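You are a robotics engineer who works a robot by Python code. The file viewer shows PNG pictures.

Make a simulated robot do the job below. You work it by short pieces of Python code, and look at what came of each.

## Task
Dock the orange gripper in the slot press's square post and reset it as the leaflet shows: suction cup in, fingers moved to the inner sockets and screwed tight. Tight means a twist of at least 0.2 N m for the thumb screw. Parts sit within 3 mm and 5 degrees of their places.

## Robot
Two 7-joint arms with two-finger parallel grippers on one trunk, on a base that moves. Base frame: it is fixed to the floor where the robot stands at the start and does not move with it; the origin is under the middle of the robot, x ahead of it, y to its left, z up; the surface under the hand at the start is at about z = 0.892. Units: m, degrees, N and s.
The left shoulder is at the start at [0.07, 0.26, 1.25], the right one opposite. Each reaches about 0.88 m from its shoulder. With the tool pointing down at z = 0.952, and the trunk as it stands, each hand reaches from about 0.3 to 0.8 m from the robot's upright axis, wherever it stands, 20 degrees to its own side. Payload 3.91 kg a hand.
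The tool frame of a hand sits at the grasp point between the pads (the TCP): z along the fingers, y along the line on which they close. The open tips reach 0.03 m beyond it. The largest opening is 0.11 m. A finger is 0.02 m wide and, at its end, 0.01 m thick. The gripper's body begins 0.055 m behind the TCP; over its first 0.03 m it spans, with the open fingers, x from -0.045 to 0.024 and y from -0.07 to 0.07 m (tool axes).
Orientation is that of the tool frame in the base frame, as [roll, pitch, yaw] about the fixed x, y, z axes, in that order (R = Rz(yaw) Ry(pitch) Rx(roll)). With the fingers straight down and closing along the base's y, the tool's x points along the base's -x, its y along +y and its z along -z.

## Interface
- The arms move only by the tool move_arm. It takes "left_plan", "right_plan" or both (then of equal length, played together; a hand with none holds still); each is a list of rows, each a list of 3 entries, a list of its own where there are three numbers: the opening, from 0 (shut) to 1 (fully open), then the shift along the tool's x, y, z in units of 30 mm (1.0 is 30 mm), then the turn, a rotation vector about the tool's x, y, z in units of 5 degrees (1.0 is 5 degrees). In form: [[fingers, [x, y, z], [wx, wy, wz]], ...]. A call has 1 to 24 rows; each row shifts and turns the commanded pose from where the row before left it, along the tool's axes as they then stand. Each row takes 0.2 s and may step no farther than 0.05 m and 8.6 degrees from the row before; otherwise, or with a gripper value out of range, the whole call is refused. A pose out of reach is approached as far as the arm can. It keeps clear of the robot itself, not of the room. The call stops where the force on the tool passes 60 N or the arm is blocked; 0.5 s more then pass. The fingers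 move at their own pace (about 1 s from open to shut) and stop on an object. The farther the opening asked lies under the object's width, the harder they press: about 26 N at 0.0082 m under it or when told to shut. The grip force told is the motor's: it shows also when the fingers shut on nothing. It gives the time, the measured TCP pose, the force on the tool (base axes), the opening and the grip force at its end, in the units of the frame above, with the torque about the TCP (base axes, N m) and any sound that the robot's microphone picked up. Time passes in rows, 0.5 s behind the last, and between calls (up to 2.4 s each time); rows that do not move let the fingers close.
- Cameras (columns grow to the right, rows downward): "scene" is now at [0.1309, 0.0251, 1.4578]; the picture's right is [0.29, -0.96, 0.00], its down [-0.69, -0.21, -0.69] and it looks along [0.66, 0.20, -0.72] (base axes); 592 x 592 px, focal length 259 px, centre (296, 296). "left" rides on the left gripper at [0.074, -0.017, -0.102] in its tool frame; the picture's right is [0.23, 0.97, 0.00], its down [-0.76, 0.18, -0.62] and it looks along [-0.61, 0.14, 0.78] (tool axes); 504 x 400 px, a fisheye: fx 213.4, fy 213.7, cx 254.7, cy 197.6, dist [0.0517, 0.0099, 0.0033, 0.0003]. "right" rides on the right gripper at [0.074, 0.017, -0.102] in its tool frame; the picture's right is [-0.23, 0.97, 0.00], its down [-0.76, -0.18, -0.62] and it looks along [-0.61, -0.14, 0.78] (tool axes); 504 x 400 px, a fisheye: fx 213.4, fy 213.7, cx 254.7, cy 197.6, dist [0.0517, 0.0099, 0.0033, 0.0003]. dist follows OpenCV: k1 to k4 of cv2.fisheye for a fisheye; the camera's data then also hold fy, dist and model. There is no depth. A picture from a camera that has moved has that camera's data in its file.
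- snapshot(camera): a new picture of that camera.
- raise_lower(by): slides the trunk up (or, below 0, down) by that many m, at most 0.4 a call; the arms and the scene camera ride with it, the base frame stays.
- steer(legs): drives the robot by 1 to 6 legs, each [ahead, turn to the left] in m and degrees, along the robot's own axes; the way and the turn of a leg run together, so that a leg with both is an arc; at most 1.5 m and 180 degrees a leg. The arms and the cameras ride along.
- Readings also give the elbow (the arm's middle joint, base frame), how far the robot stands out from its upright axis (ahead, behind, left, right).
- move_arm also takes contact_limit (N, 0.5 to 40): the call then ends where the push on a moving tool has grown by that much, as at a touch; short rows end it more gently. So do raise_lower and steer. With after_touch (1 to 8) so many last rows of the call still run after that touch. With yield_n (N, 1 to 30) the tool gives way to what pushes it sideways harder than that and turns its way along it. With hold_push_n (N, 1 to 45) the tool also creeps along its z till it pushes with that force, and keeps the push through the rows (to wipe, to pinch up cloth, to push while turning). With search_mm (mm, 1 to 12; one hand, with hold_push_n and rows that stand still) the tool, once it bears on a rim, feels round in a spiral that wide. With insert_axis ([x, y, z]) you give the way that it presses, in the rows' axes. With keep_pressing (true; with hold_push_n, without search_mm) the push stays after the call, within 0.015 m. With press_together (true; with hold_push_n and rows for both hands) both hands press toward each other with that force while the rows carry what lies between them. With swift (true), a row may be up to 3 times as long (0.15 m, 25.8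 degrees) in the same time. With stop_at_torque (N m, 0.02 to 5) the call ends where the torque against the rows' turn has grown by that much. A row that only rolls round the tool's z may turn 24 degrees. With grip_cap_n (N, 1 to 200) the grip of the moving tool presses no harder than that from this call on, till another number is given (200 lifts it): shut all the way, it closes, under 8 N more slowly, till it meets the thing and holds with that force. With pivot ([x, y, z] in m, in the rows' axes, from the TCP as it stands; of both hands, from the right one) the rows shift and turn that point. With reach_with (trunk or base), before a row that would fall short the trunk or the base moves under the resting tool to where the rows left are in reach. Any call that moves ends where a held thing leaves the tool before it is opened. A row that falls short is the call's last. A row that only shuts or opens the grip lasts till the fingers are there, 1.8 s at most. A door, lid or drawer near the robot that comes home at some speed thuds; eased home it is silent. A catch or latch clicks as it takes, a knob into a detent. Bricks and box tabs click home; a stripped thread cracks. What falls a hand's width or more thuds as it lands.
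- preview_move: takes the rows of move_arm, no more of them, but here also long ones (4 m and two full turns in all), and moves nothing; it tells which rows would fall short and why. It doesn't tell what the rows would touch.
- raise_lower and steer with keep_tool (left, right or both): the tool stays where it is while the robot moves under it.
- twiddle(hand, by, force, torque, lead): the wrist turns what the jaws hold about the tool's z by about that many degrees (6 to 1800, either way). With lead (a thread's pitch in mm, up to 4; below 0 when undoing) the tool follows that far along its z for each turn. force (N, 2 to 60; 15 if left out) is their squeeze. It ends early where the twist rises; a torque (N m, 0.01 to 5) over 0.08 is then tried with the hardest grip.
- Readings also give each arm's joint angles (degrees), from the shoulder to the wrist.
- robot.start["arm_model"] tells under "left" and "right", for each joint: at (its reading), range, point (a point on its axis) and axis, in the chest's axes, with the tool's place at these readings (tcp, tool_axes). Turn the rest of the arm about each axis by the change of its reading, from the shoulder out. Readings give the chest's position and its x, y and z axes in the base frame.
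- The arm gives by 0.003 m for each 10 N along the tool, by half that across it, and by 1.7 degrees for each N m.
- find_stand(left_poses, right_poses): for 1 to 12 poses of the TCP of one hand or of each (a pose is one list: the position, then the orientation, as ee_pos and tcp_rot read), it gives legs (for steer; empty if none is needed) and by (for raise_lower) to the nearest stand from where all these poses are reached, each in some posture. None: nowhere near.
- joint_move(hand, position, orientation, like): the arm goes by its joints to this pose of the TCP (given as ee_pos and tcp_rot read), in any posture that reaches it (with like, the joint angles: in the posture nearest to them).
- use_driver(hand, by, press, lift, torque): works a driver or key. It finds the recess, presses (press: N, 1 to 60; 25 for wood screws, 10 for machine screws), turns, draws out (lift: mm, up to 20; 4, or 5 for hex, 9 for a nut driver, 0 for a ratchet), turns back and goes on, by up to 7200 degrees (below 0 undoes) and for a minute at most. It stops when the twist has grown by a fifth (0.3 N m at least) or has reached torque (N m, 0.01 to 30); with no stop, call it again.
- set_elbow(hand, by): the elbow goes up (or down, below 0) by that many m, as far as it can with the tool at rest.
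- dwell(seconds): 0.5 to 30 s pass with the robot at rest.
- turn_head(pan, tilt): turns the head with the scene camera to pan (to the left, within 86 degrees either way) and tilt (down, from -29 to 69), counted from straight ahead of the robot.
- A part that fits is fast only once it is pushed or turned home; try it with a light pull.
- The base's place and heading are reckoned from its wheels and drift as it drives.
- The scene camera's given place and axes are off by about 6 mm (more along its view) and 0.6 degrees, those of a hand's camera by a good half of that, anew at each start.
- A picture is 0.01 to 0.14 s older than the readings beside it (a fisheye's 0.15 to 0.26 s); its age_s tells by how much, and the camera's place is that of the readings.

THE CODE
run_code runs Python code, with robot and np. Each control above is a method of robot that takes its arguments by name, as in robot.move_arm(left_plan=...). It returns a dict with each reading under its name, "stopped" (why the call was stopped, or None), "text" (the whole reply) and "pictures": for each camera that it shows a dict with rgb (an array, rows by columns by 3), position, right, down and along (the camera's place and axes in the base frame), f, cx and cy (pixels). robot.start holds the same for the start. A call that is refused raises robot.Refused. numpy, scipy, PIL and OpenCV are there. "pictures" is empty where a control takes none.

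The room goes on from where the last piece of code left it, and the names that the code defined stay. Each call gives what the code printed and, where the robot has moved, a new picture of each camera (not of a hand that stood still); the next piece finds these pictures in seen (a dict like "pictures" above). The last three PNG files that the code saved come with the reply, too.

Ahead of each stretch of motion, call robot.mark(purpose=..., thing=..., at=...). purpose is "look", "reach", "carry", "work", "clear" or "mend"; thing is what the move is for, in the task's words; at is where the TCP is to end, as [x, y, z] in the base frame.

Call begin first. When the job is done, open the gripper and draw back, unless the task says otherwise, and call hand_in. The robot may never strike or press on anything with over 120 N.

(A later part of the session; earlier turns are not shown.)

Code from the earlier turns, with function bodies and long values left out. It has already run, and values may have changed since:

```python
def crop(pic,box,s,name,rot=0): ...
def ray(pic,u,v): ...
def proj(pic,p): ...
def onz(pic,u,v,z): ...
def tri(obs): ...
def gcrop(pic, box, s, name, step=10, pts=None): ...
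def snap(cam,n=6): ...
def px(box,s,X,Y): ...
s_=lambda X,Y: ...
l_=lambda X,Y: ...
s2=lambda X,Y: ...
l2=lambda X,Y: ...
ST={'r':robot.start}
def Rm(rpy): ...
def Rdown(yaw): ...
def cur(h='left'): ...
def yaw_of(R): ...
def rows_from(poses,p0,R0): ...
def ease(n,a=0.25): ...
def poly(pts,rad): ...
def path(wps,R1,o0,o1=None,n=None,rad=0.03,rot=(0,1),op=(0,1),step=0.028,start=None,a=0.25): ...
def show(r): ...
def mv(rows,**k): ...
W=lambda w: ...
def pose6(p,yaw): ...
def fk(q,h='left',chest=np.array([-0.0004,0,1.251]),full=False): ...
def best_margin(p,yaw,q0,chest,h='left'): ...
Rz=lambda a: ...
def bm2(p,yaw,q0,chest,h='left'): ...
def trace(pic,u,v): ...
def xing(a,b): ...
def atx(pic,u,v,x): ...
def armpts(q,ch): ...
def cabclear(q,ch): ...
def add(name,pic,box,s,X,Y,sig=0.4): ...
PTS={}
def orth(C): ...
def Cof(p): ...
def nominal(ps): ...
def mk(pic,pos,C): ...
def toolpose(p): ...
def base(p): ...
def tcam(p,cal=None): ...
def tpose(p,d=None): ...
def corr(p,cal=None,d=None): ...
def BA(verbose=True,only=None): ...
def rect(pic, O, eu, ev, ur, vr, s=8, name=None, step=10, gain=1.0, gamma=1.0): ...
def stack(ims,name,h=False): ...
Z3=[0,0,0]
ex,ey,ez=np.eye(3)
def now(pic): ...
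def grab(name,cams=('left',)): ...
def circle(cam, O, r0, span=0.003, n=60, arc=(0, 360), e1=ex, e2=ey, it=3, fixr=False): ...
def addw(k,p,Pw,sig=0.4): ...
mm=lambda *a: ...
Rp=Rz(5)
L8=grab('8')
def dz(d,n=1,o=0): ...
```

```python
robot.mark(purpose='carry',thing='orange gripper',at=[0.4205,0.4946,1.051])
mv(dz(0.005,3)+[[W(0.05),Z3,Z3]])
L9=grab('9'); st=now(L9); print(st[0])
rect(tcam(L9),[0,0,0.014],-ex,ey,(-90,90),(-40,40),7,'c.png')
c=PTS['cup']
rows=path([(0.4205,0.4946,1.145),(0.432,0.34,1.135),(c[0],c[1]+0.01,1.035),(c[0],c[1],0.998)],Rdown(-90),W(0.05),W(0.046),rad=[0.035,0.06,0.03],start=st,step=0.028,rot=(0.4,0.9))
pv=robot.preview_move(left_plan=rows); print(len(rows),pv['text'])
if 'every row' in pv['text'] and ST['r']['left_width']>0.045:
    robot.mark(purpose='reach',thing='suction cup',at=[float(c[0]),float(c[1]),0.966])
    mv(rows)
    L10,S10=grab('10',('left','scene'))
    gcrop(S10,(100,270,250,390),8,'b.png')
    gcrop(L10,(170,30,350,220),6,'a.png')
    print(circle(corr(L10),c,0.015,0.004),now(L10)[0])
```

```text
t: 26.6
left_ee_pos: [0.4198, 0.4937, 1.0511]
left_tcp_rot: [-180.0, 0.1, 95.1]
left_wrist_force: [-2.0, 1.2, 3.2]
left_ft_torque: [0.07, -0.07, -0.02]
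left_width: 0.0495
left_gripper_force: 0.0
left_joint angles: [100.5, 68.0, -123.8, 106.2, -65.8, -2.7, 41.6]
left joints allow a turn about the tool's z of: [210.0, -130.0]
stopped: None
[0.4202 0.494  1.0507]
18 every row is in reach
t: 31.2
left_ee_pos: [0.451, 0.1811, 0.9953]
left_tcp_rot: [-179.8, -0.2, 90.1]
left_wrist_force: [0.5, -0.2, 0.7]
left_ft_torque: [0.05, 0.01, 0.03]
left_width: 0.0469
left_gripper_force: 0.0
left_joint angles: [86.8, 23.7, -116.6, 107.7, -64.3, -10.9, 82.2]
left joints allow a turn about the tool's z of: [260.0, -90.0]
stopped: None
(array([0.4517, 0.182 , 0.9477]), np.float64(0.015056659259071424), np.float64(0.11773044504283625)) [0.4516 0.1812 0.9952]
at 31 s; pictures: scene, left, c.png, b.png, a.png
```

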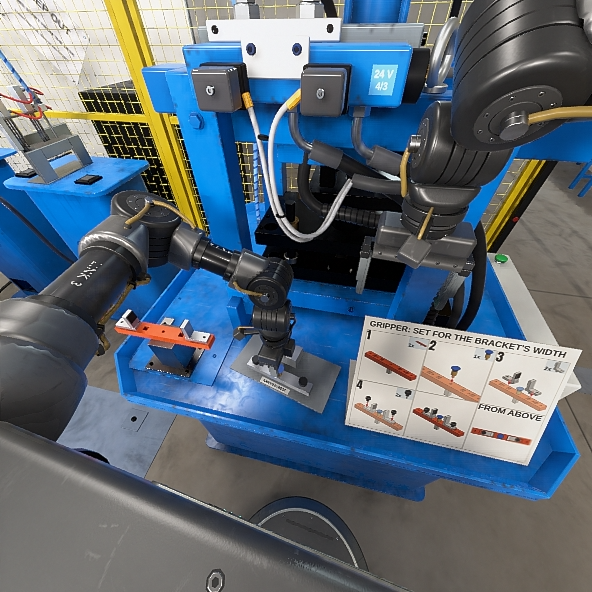

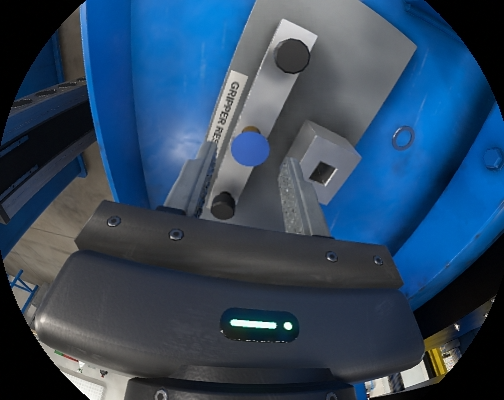

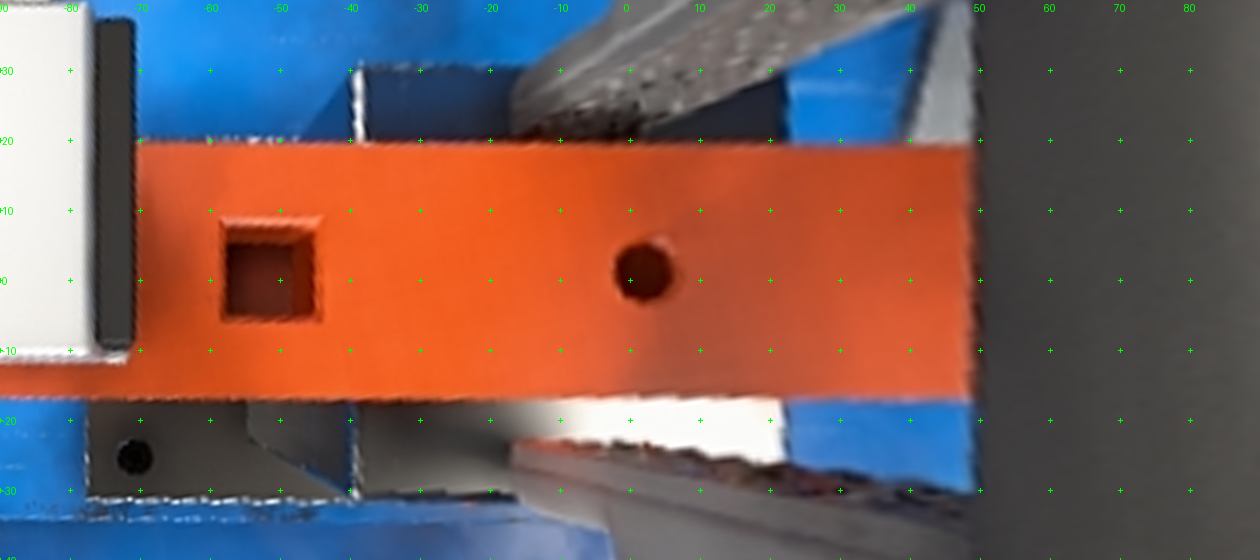

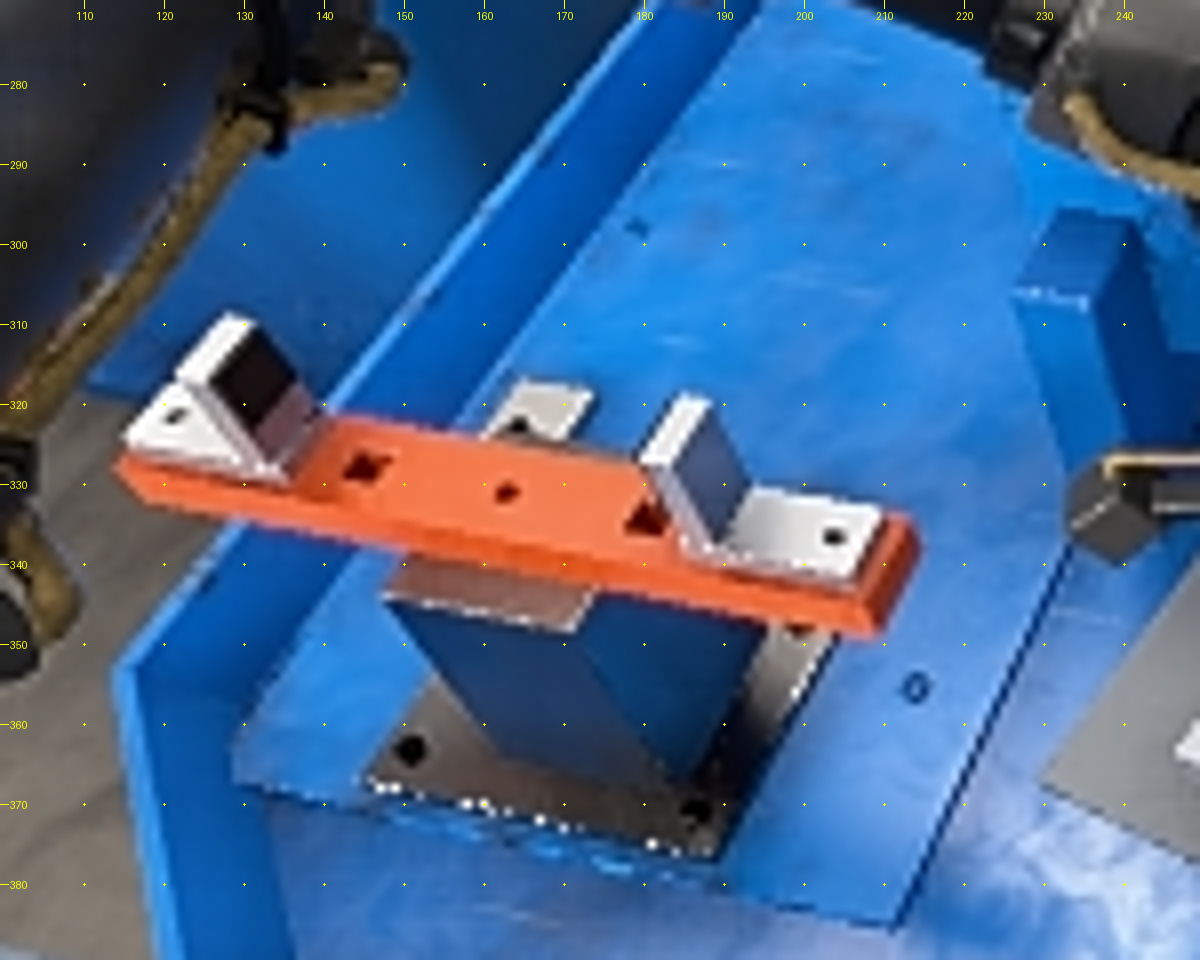

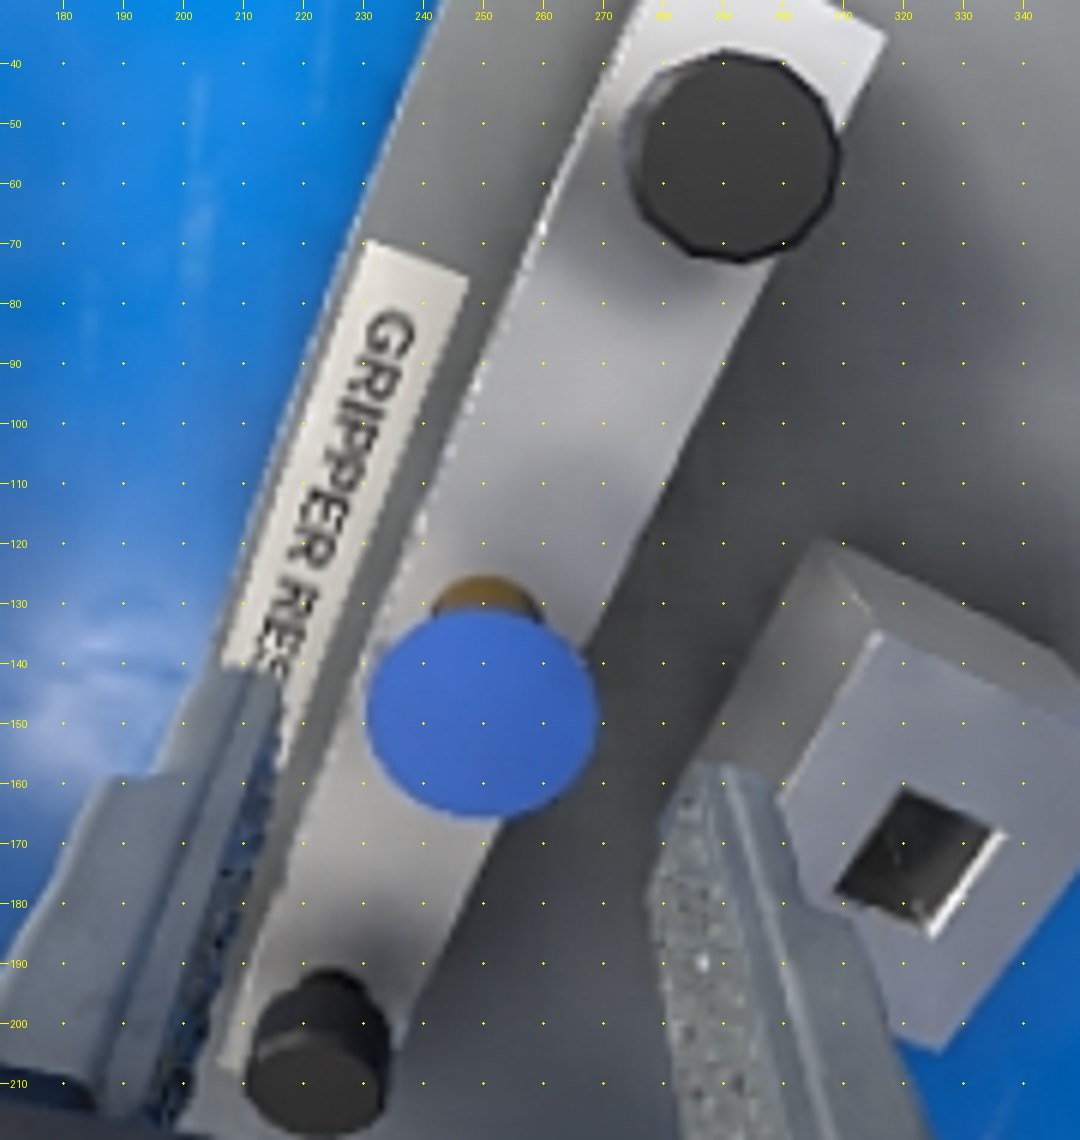

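```python
st=now(L10)
rows=path([(0.4517,0.1818,0.985),(0.4517,0.1818,0.966)],Rdown(-90),W(0.046),n=4,rad=0.005,rot=(0,0.6),start=st)+[[0,Z3,Z3]]
robot.mark(purpose='reach',thing='suction cup',at=[0.4517,0.1818,0.966])
mv(rows)
L11=grab('11')
print(circle(tcam(L11),[0,0,0.018],0.015,0.004),now(L11)[0])
gcrop(L11,(200,120,310,220),9,'a.png')
```

```text
t: 33.3
left_ee_pos: [0.4506, 0.182, 0.9671]
left_tcp_rot: [180.0, 0.3, 89.7]
left_wrist_force: [-0.2, 0.1, -0.7]
left_ft_torque: [-0.01, -0.01, -0.03]
left_width: 0.0283
left_gripper_force: 26.8
left_joint angles: [83.4, 23.7, -117.3, 104.5, -61.8, -13.1, 78.5]
left joints allow a turn about the tool's z of: [260.0, -100.0]
stopped: None
(array([-0.0012,  0.    ,  0.018 ]), np.float64(0.015081071762702788), np.float64(0.1392480853095286)) [0.4511 0.1823 0.9669]
at 33 s; pictures: scene, left, a.png
```

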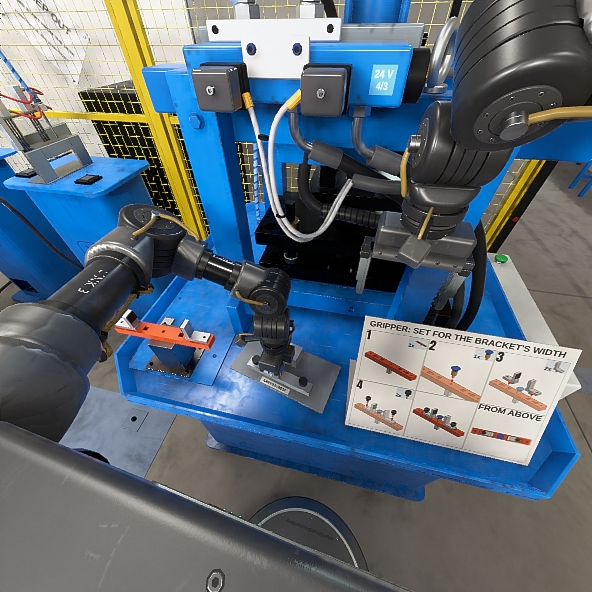

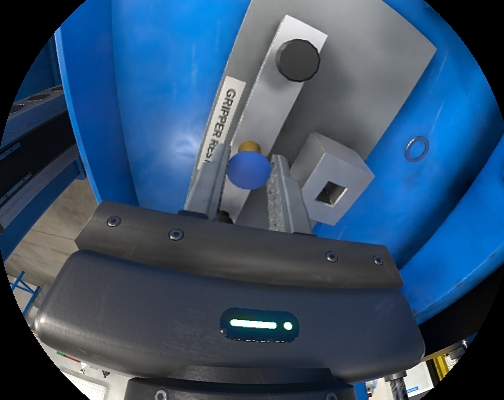

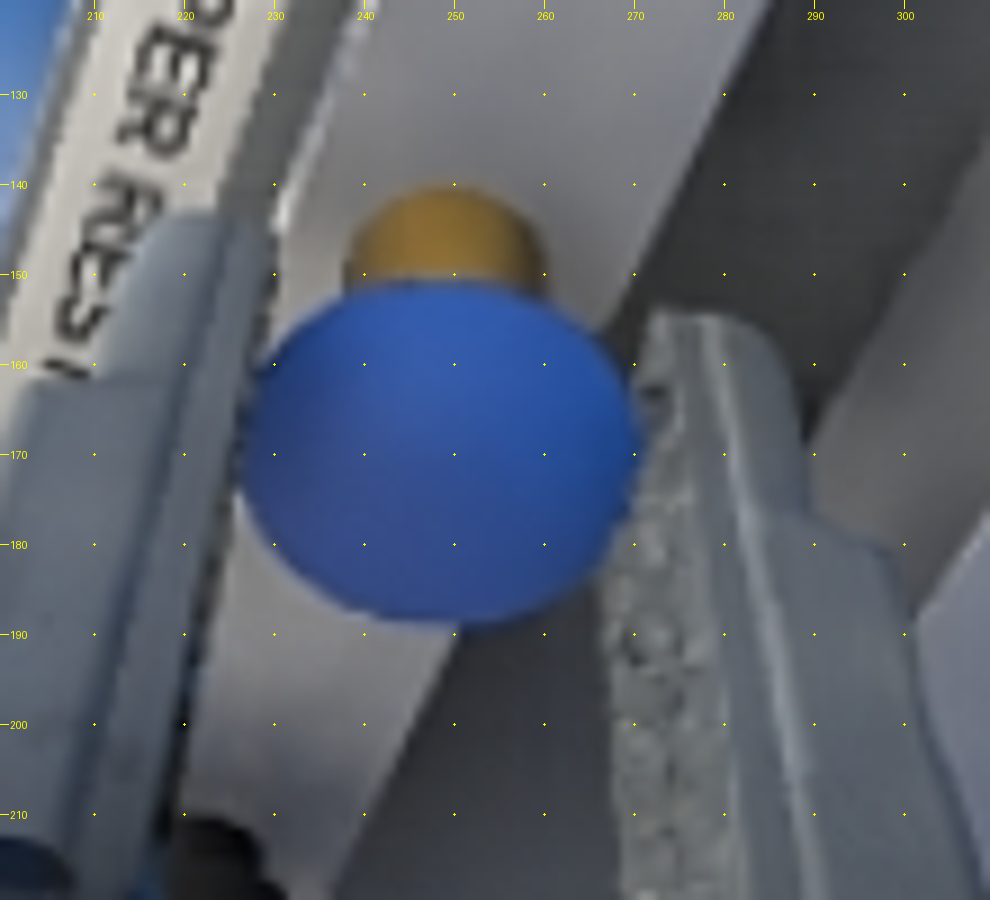

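```python
st=now(L11); p=st[0]
BC=np.array([0.4210,0.4925,1.0385])
rows=path([p+[0,0,0.055],(0.436,0.30,1.15),(0.427,0.385,1.19),(0.421,0.4935,1.19),(0.421,0.4935,1.12)],Rdown(-85),0,rad=[0.025,0.06,0.04,0.04],start=st,step=0.026,rot=(0.15,0.8))
pv=robot.preview_move(left_plan=rows); print(len(rows),pv['text'])
if 'every row' in pv['text']:
    robot.mark(purpose='carry',thing='suction cup',at=[0.421,0.4935,1.09])
    mv(rows)
    L12,S12=grab('12',('left','scene'))
    gcrop(S12,(110,270,220,360),10,'b.png')
    gcrop(L12,(200,60,310,220),7,'a.png')
    print(circle(tcam(L12),[0,0,0.018],0.015,0.004),now(L12)[0])
    rect(corr(L12),BC,-Rp[:,1],Rp[:,0],(-100,100),(-30,30),7,'c.png')
```

```text
20 every row is in reach
t: 37.7
left_ee_pos: [0.4192, 0.4921, 1.1179]
left_tcp_rot: [179.9, -0.1, 95.0]
left_wrist_force: [0.5, -0.3, -0.6]
left_ft_torque: [-0.01, 0.05, -0.04]
left_width: 0.0283
left_gripper_force: 25.8
left_joint angles: [115.8, 68.8, -129.0, 111.1, -72.9, 2.9, 44.7]
left joints allow a turn about the tool's z of: [210.0, -130.0]
stopped: None
(array([-0.0011,  0.0001,  0.018 ]), np.float64(0.014989631843087341), np.float64(0.1212060834921802)) [0.4196 0.4932 1.118 ]
at 38 s; pictures: scene, left, b.png, a.png, c.png
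```

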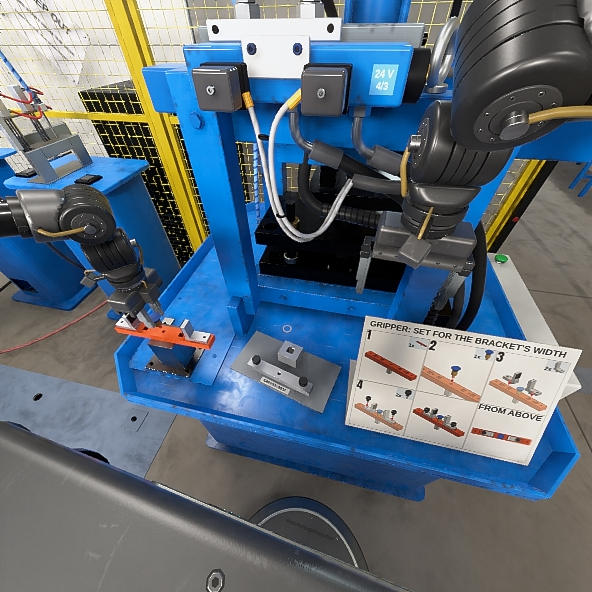

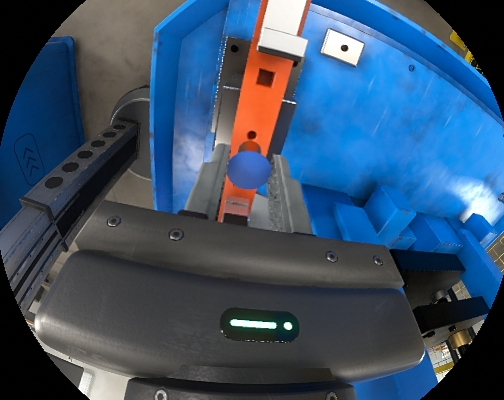

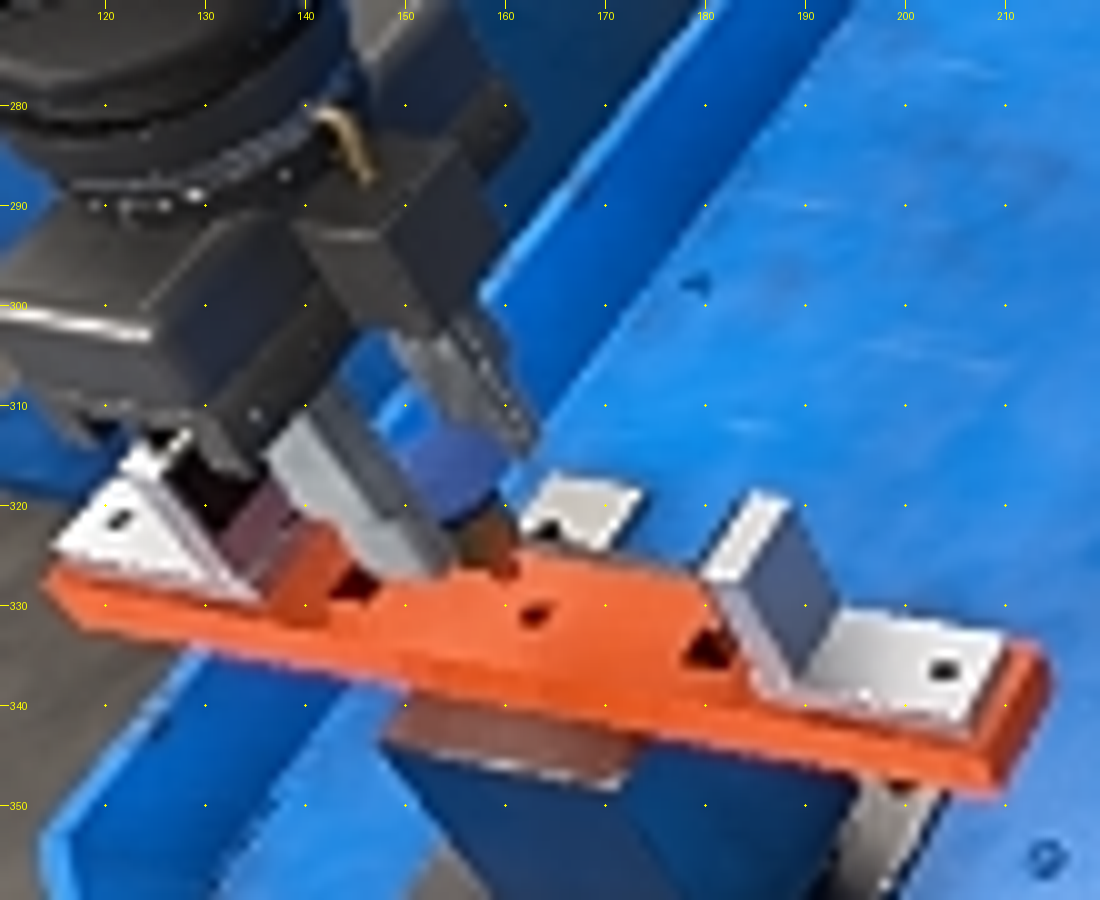

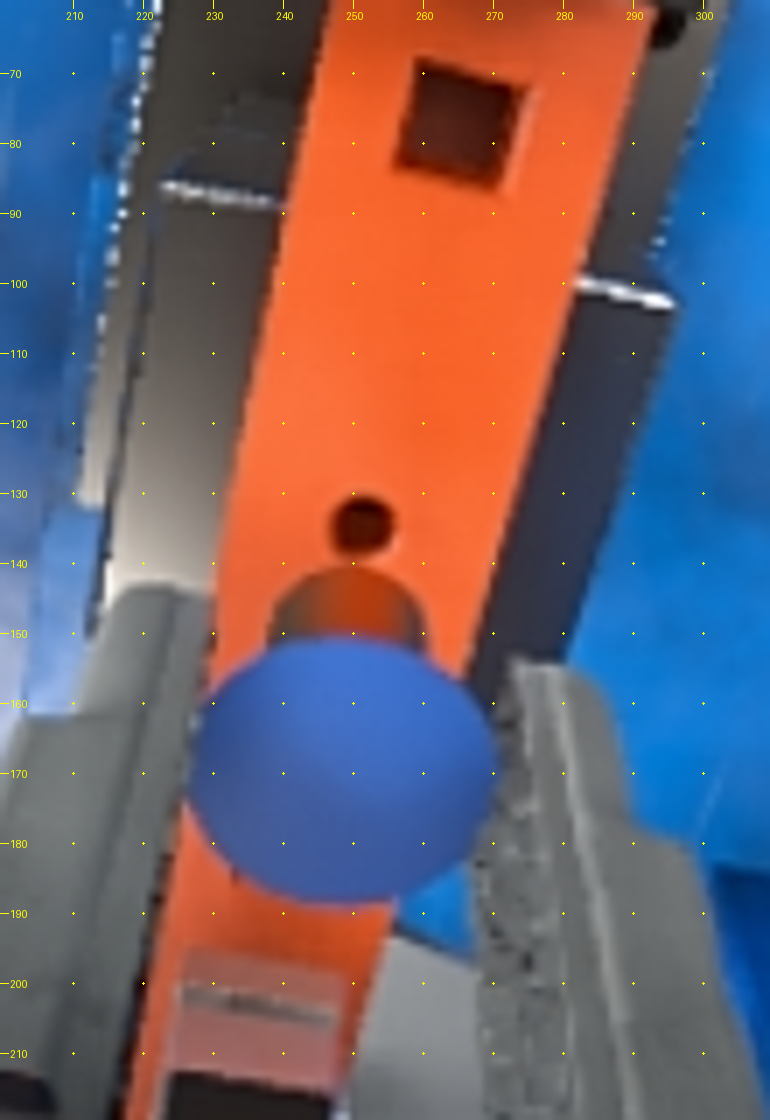

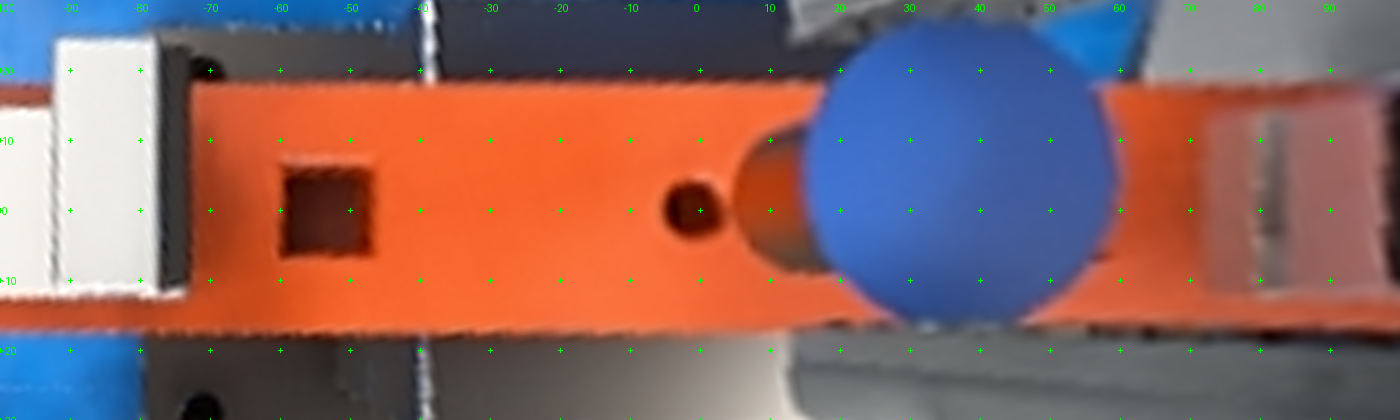

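```python
for z in (0.049,0.051,0.053): print(circle(tcam(L11),[-0.001,0,z],0.009,0.002,arc=(-85,65)))
st=now(L12)
rows=path([(0.4211,0.4940,1.110),(0.4211,0.4940,1.086)],Rdown(-85.0),0,rad=0.003,start=st,n=11,rot=(0,0.2),a=0.1)
robot.mark(purpose='carry',thing='suction cup',at=[0.4211,0.494,1.0895])
mv(rows,contact_limit=4)
L13,S13=grab('13',('left','scene'))
gcrop(S13,(110,270,220,360),10,'b.png')
gcrop(L13,(200,60,310,220),7,'a.png')
print(circle(tcam(L13),[0,0,0.018],0.015,0.004),now(L13)[0])
```

```text
(array([-0.0017,  0.0001,  0.049 ]), np.float64(0.009074584736229109), np.float64(0.050394849513030415))
(array([-0.0027,  0.0003,  0.051 ]), np.float64(0.009193496934836606), np.float64(0.054981615846006804))
(array([-0.0037,  0.0005,  0.053 ]), np.float64(0.009314098247492882), np.float64(0.06172832937949391))
t: 40.0
left_ee_pos: [0.421, 0.4958, 1.1016]
left_tcp_rot: [179.9, -0.1, 95.0]
left_wrist_force: [-0.7, -0.5, 0.3]
left_ft_torque: [-0.02, 0.03, 0.0]
left_width: 0.0283
left_gripper_force: 26.5
left_joint angles: [112.6, 68.3, -129.2, 109.3, -70.3, 1.7, 43.6]
left joints allow a turn about the tool's z of: [210.0, -130.0]
stopped in row 9 (left hand): the force on the tool changed by as much as was asked; the commanded pose now lies on the row's line, as far along as the tool got
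stopped: stopped in row 9 (left hand): the force on the tool changed by as much as was asked; the commanded pose now lies on the row's line, as far along as the tool got
(array([-0.0011,  0.0001,  0.018 ]), np.float64(0.01498705970029805), np.float64(0.12619077289991054)) [0.4212 0.496  1.101 ]
at 40 s; pictures: scene, left, b.png, a.png
```

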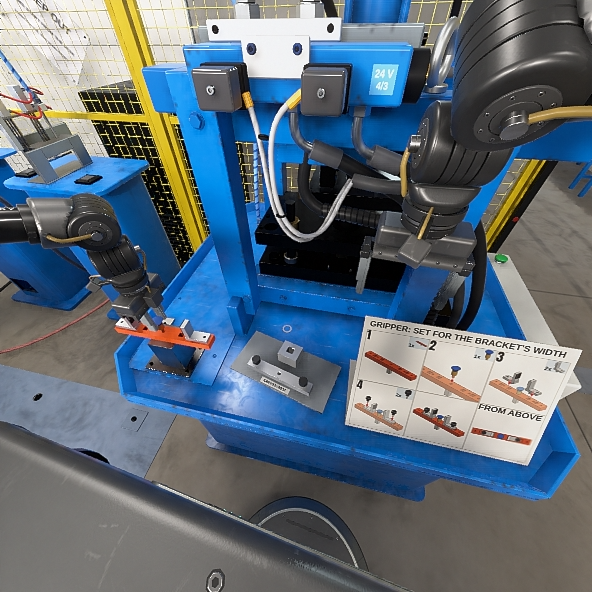

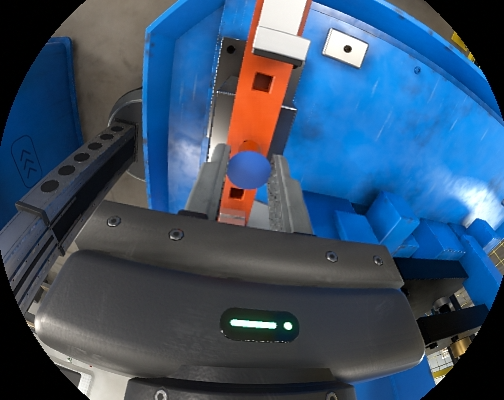

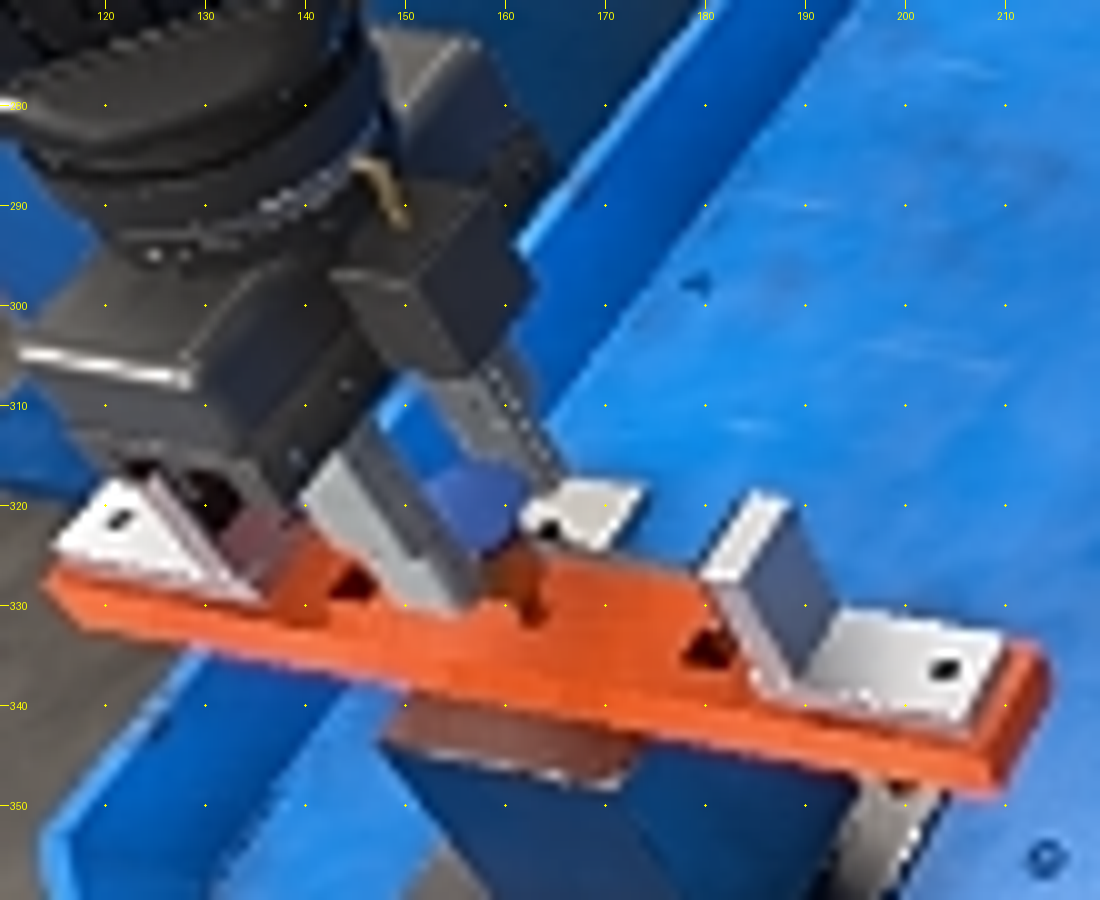

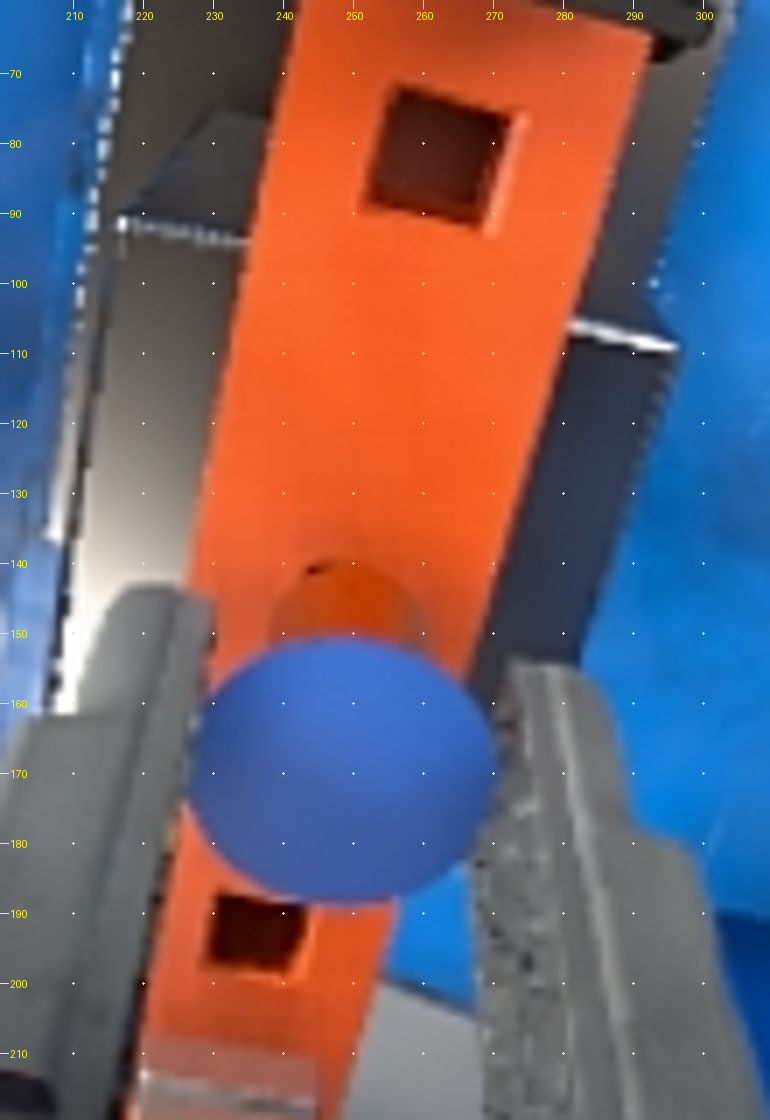

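```python
stack([rect(tcam(L13),[0,0,0.0625],-ex,ey,(-70,70),(-24,24),10,step=5),rect(tcam(L12),[0,0,0.0795],-ex,ey,(-70,70),(-24,24),10,step=5)],'c.png')
```

```text
at 40 s; pictures: c.png
```

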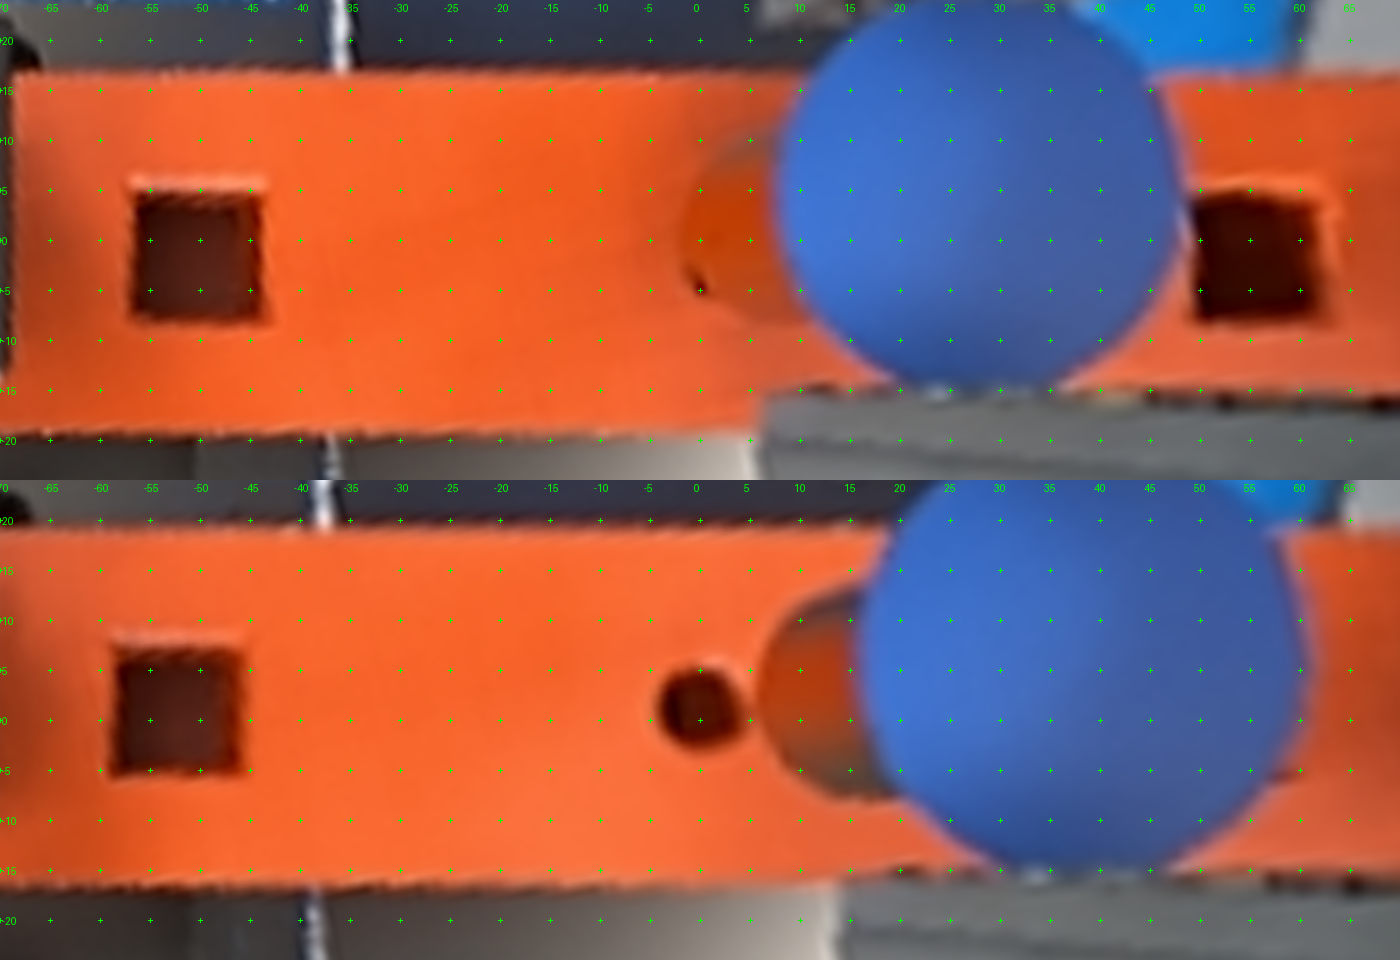

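```python
def dxyz(d,n=1,o=0,w=(0,0,0)): return [[o,[float(x)/n/30 for x in d],[float(x)/n/5 for x in w]] for _ in range(n)]  # mm, deg
robot.mark(purpose='carry',thing='suction cup',at=[0.4203,0.494,1.087])
mv(dxyz((-2.0,-1.2,-0.3),2)+dxyz((0,0,16),8),contact_limit=5)
L14=grab('14'); o=now(L14)[0]
print(circle(tcam(L14),[0,0,0.018],0.015,0.004),o)
rect(tcam(L14),[0,0,o[2]-1.0385],-ex,ey,(-70,70),(-24,24),10,'c.png',step=5)
```

```text
t: 42.0
left_ee_pos: [0.4211, 0.4931, 1.0917]
left_tcp_rot: [180.0, -0.2, 95.1]
left_wrist_force: [-1.2, 1.6, -2.4]
left_ft_torque: [0.09, 0.01, 0.01]
left_width: 0.0283
left_gripper_force: 25.5
left_joint angles: [111.1, 68.1, -129.0, 109.5, -69.3, 0.8, 44.0]
left joints allow a turn about the tool's z of: [210.0, -130.0]
stopped in row 8 (left hand): the force on the tool changed by as much as was asked; the commanded pose now lies on the row's line, as far along as the tool got
stopped: stopped in row 8 (left hand): the force on the tool changed by as much as was asked; the commanded pose now lies on the row's line, as far along as the tool got
(array([-0.0011,  0.0001,  0.018 ]), np.float64(0.014946093677876889), np.float64(0.08115002351294986)) [0.4205 0.4935 1.0921]
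at 42 s; pictures: scene, left, c.png
```

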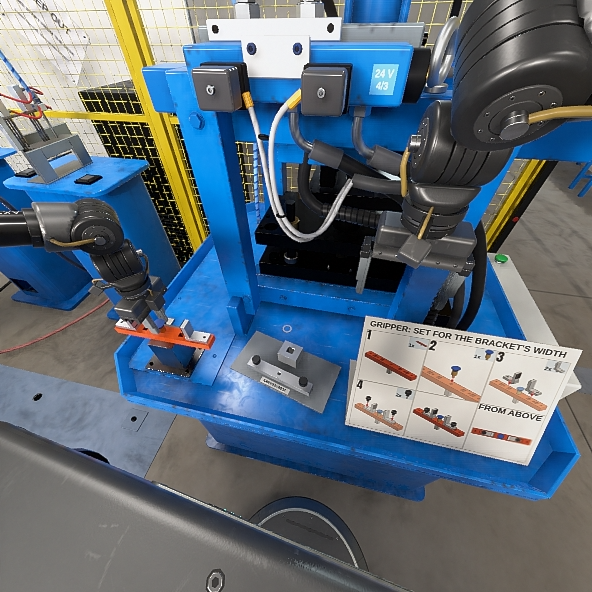

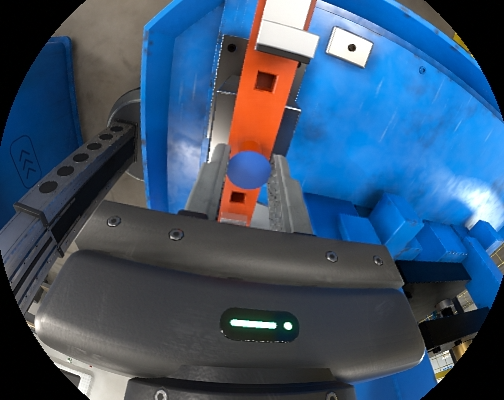

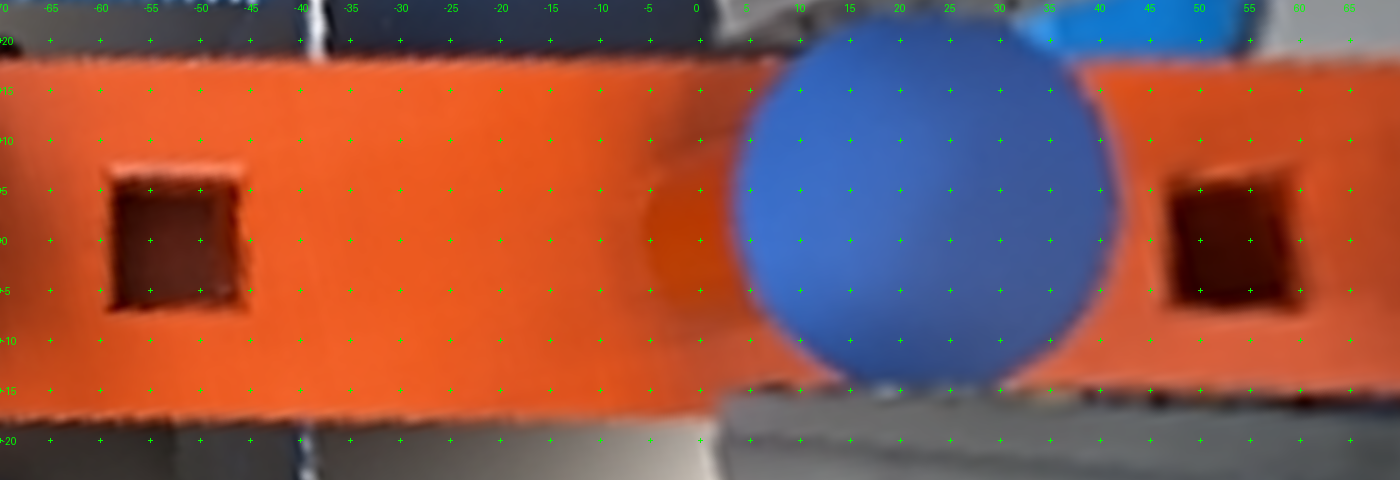

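```python
robot.mark(purpose='work',thing='suction cup',at=[0.4205,0.4935,1.087])
mv([[0,Z3,Z3]]*7,hold_push_n=22)
L15,S15=grab('15',('left','scene')); o=now(L15)[0]
print(circle(tcam(L15),[0,0,0.018],0.015,0.004),o)
rect(tcam(L15),[0,0,o[2]-1.0385],-ex,ey,(-70,70),(-24,24),10,'c.png',step=5)
gcrop(S15,(110,270,220,360),10,'b.png')
```

```text
t: 43.6
left_ee_pos: [0.4217, 0.4919, 1.0859]
left_tcp_rot: [180.0, -0.1, 95.1]
left_wrist_force: [-0.6, 5.0, 21.9]
left_mean force: [-1.78, 3.47, 13.85]
left_ft_torque: [0.08, 0.13, 0.02]
left_width: 0.0283
left_gripper_force: 26.2
left_joint angles: [109.7, 67.7, -128.8, 108.5, -68.3, 0.6, 43.4]
left joints allow a turn about the tool's z of: [210.0, -130.0]
heard: snap
stopped: None
(array([-0.0011,  0.0001,  0.018 ]), np.float64(0.014902600865168442), np.float64(0.058111727091913146)) [0.4211 0.4921 1.086 ]
at 44 s; pictures: scene, left, c.png, b.png
```

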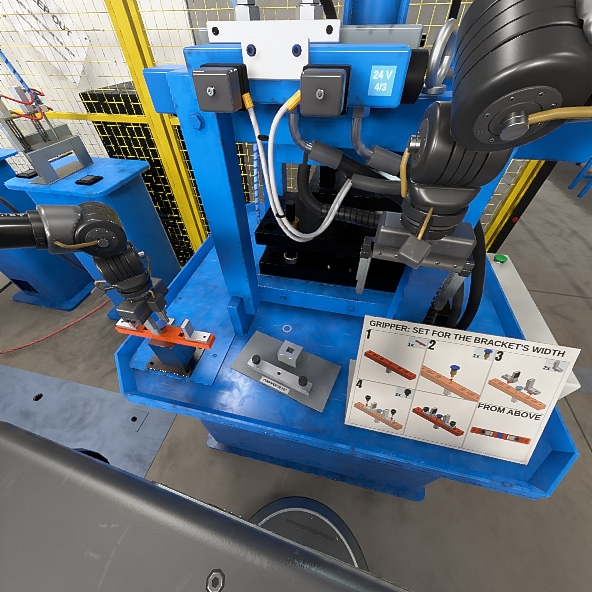

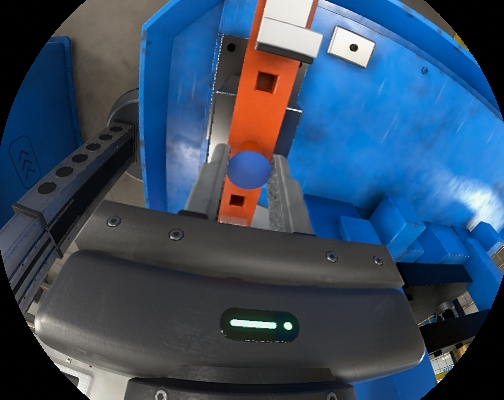

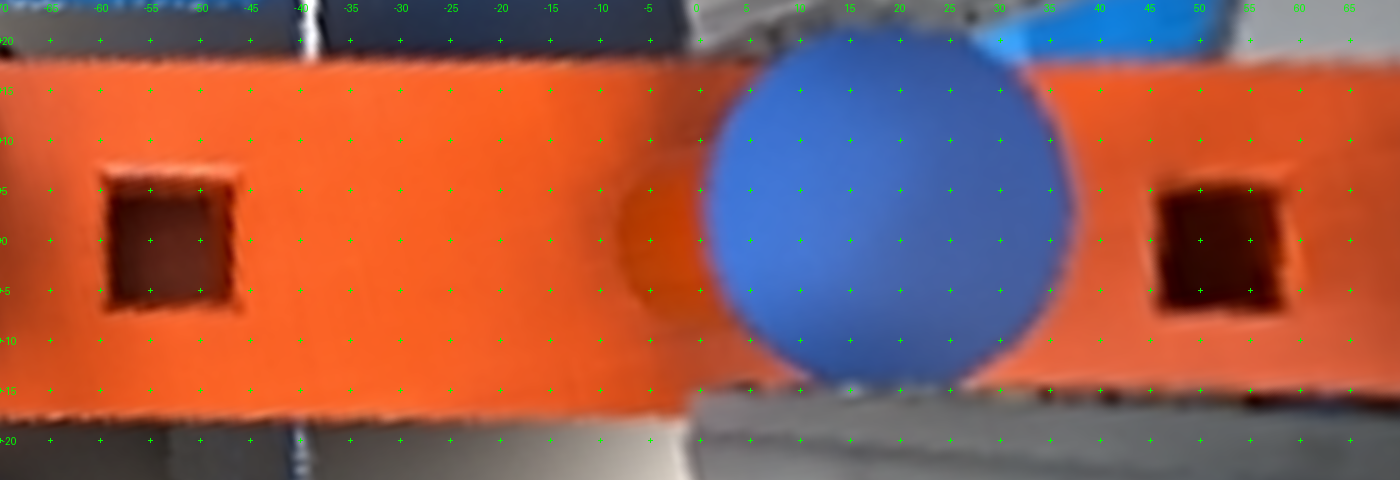

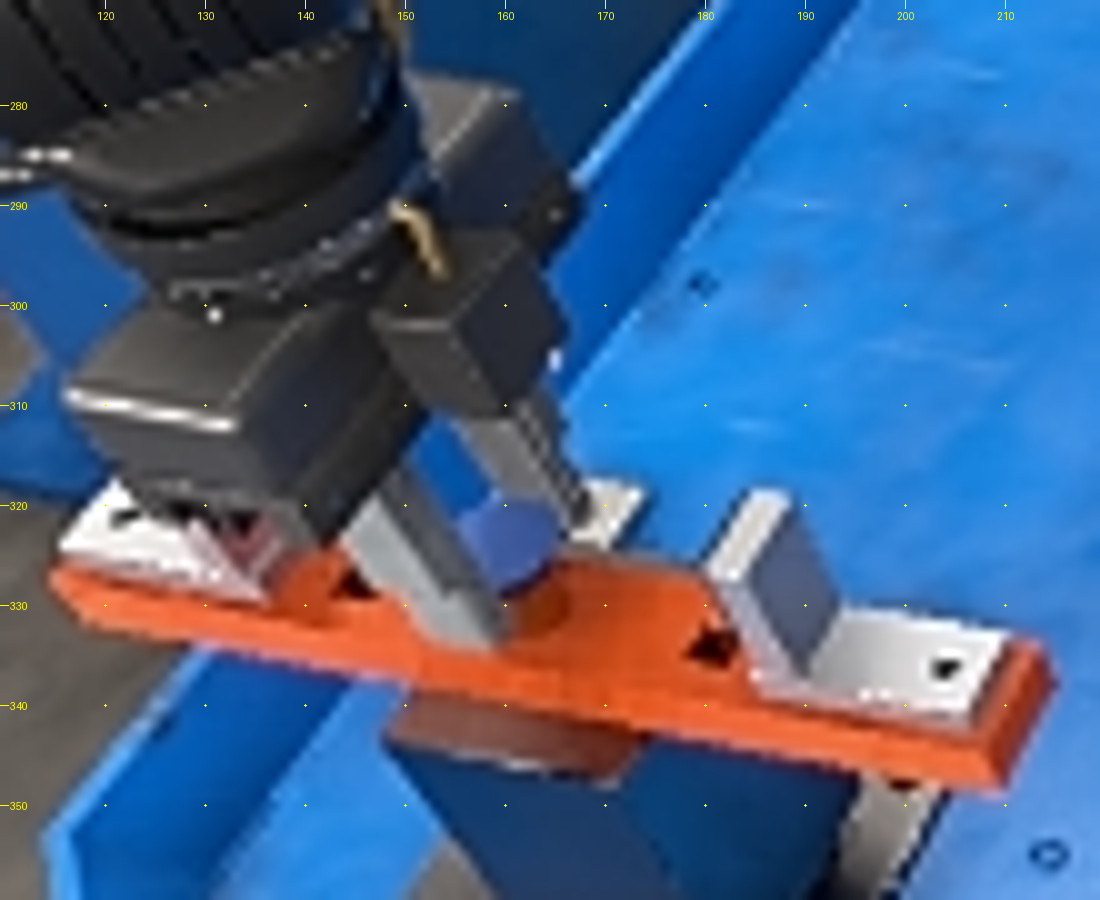

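```python
robot.mark(purpose='work',thing='suction cup',at=[0.4207,0.4935,1.0865])
mv(dz(-0.008,4)+[[0,Z3,Z3]]*2)
L16=grab('16'); o=now(L16)[0]; print(o)
rect(tcam(L16),[0,0,0.048],-ex,ey,(-70,70),(-24,24),10,'c.png',step=5)
```

```text
t: 44.9
left_ee_pos: [0.4219, 0.492, 1.0859]
left_tcp_rot: [-179.7, -0.1, 95.0]
left_wrist_force: [-1.1, 2.2, 4.4]
left_mean force: [-1.22, 2.32, 4.44]
left_ft_torque: [0.02, 0.05, -0.03]
left_width: 0.0283
left_gripper_force: 25.9
left_joint angles: [107.8, 68.4, -125.6, 108.6, -70.1, 0.2, 43.3]
left joints allow a turn about the tool's z of: [210.0, -130.0]
stopped: None
[0.4208 0.4927 1.0863]
at 45 s; pictures: scene, c.png
```

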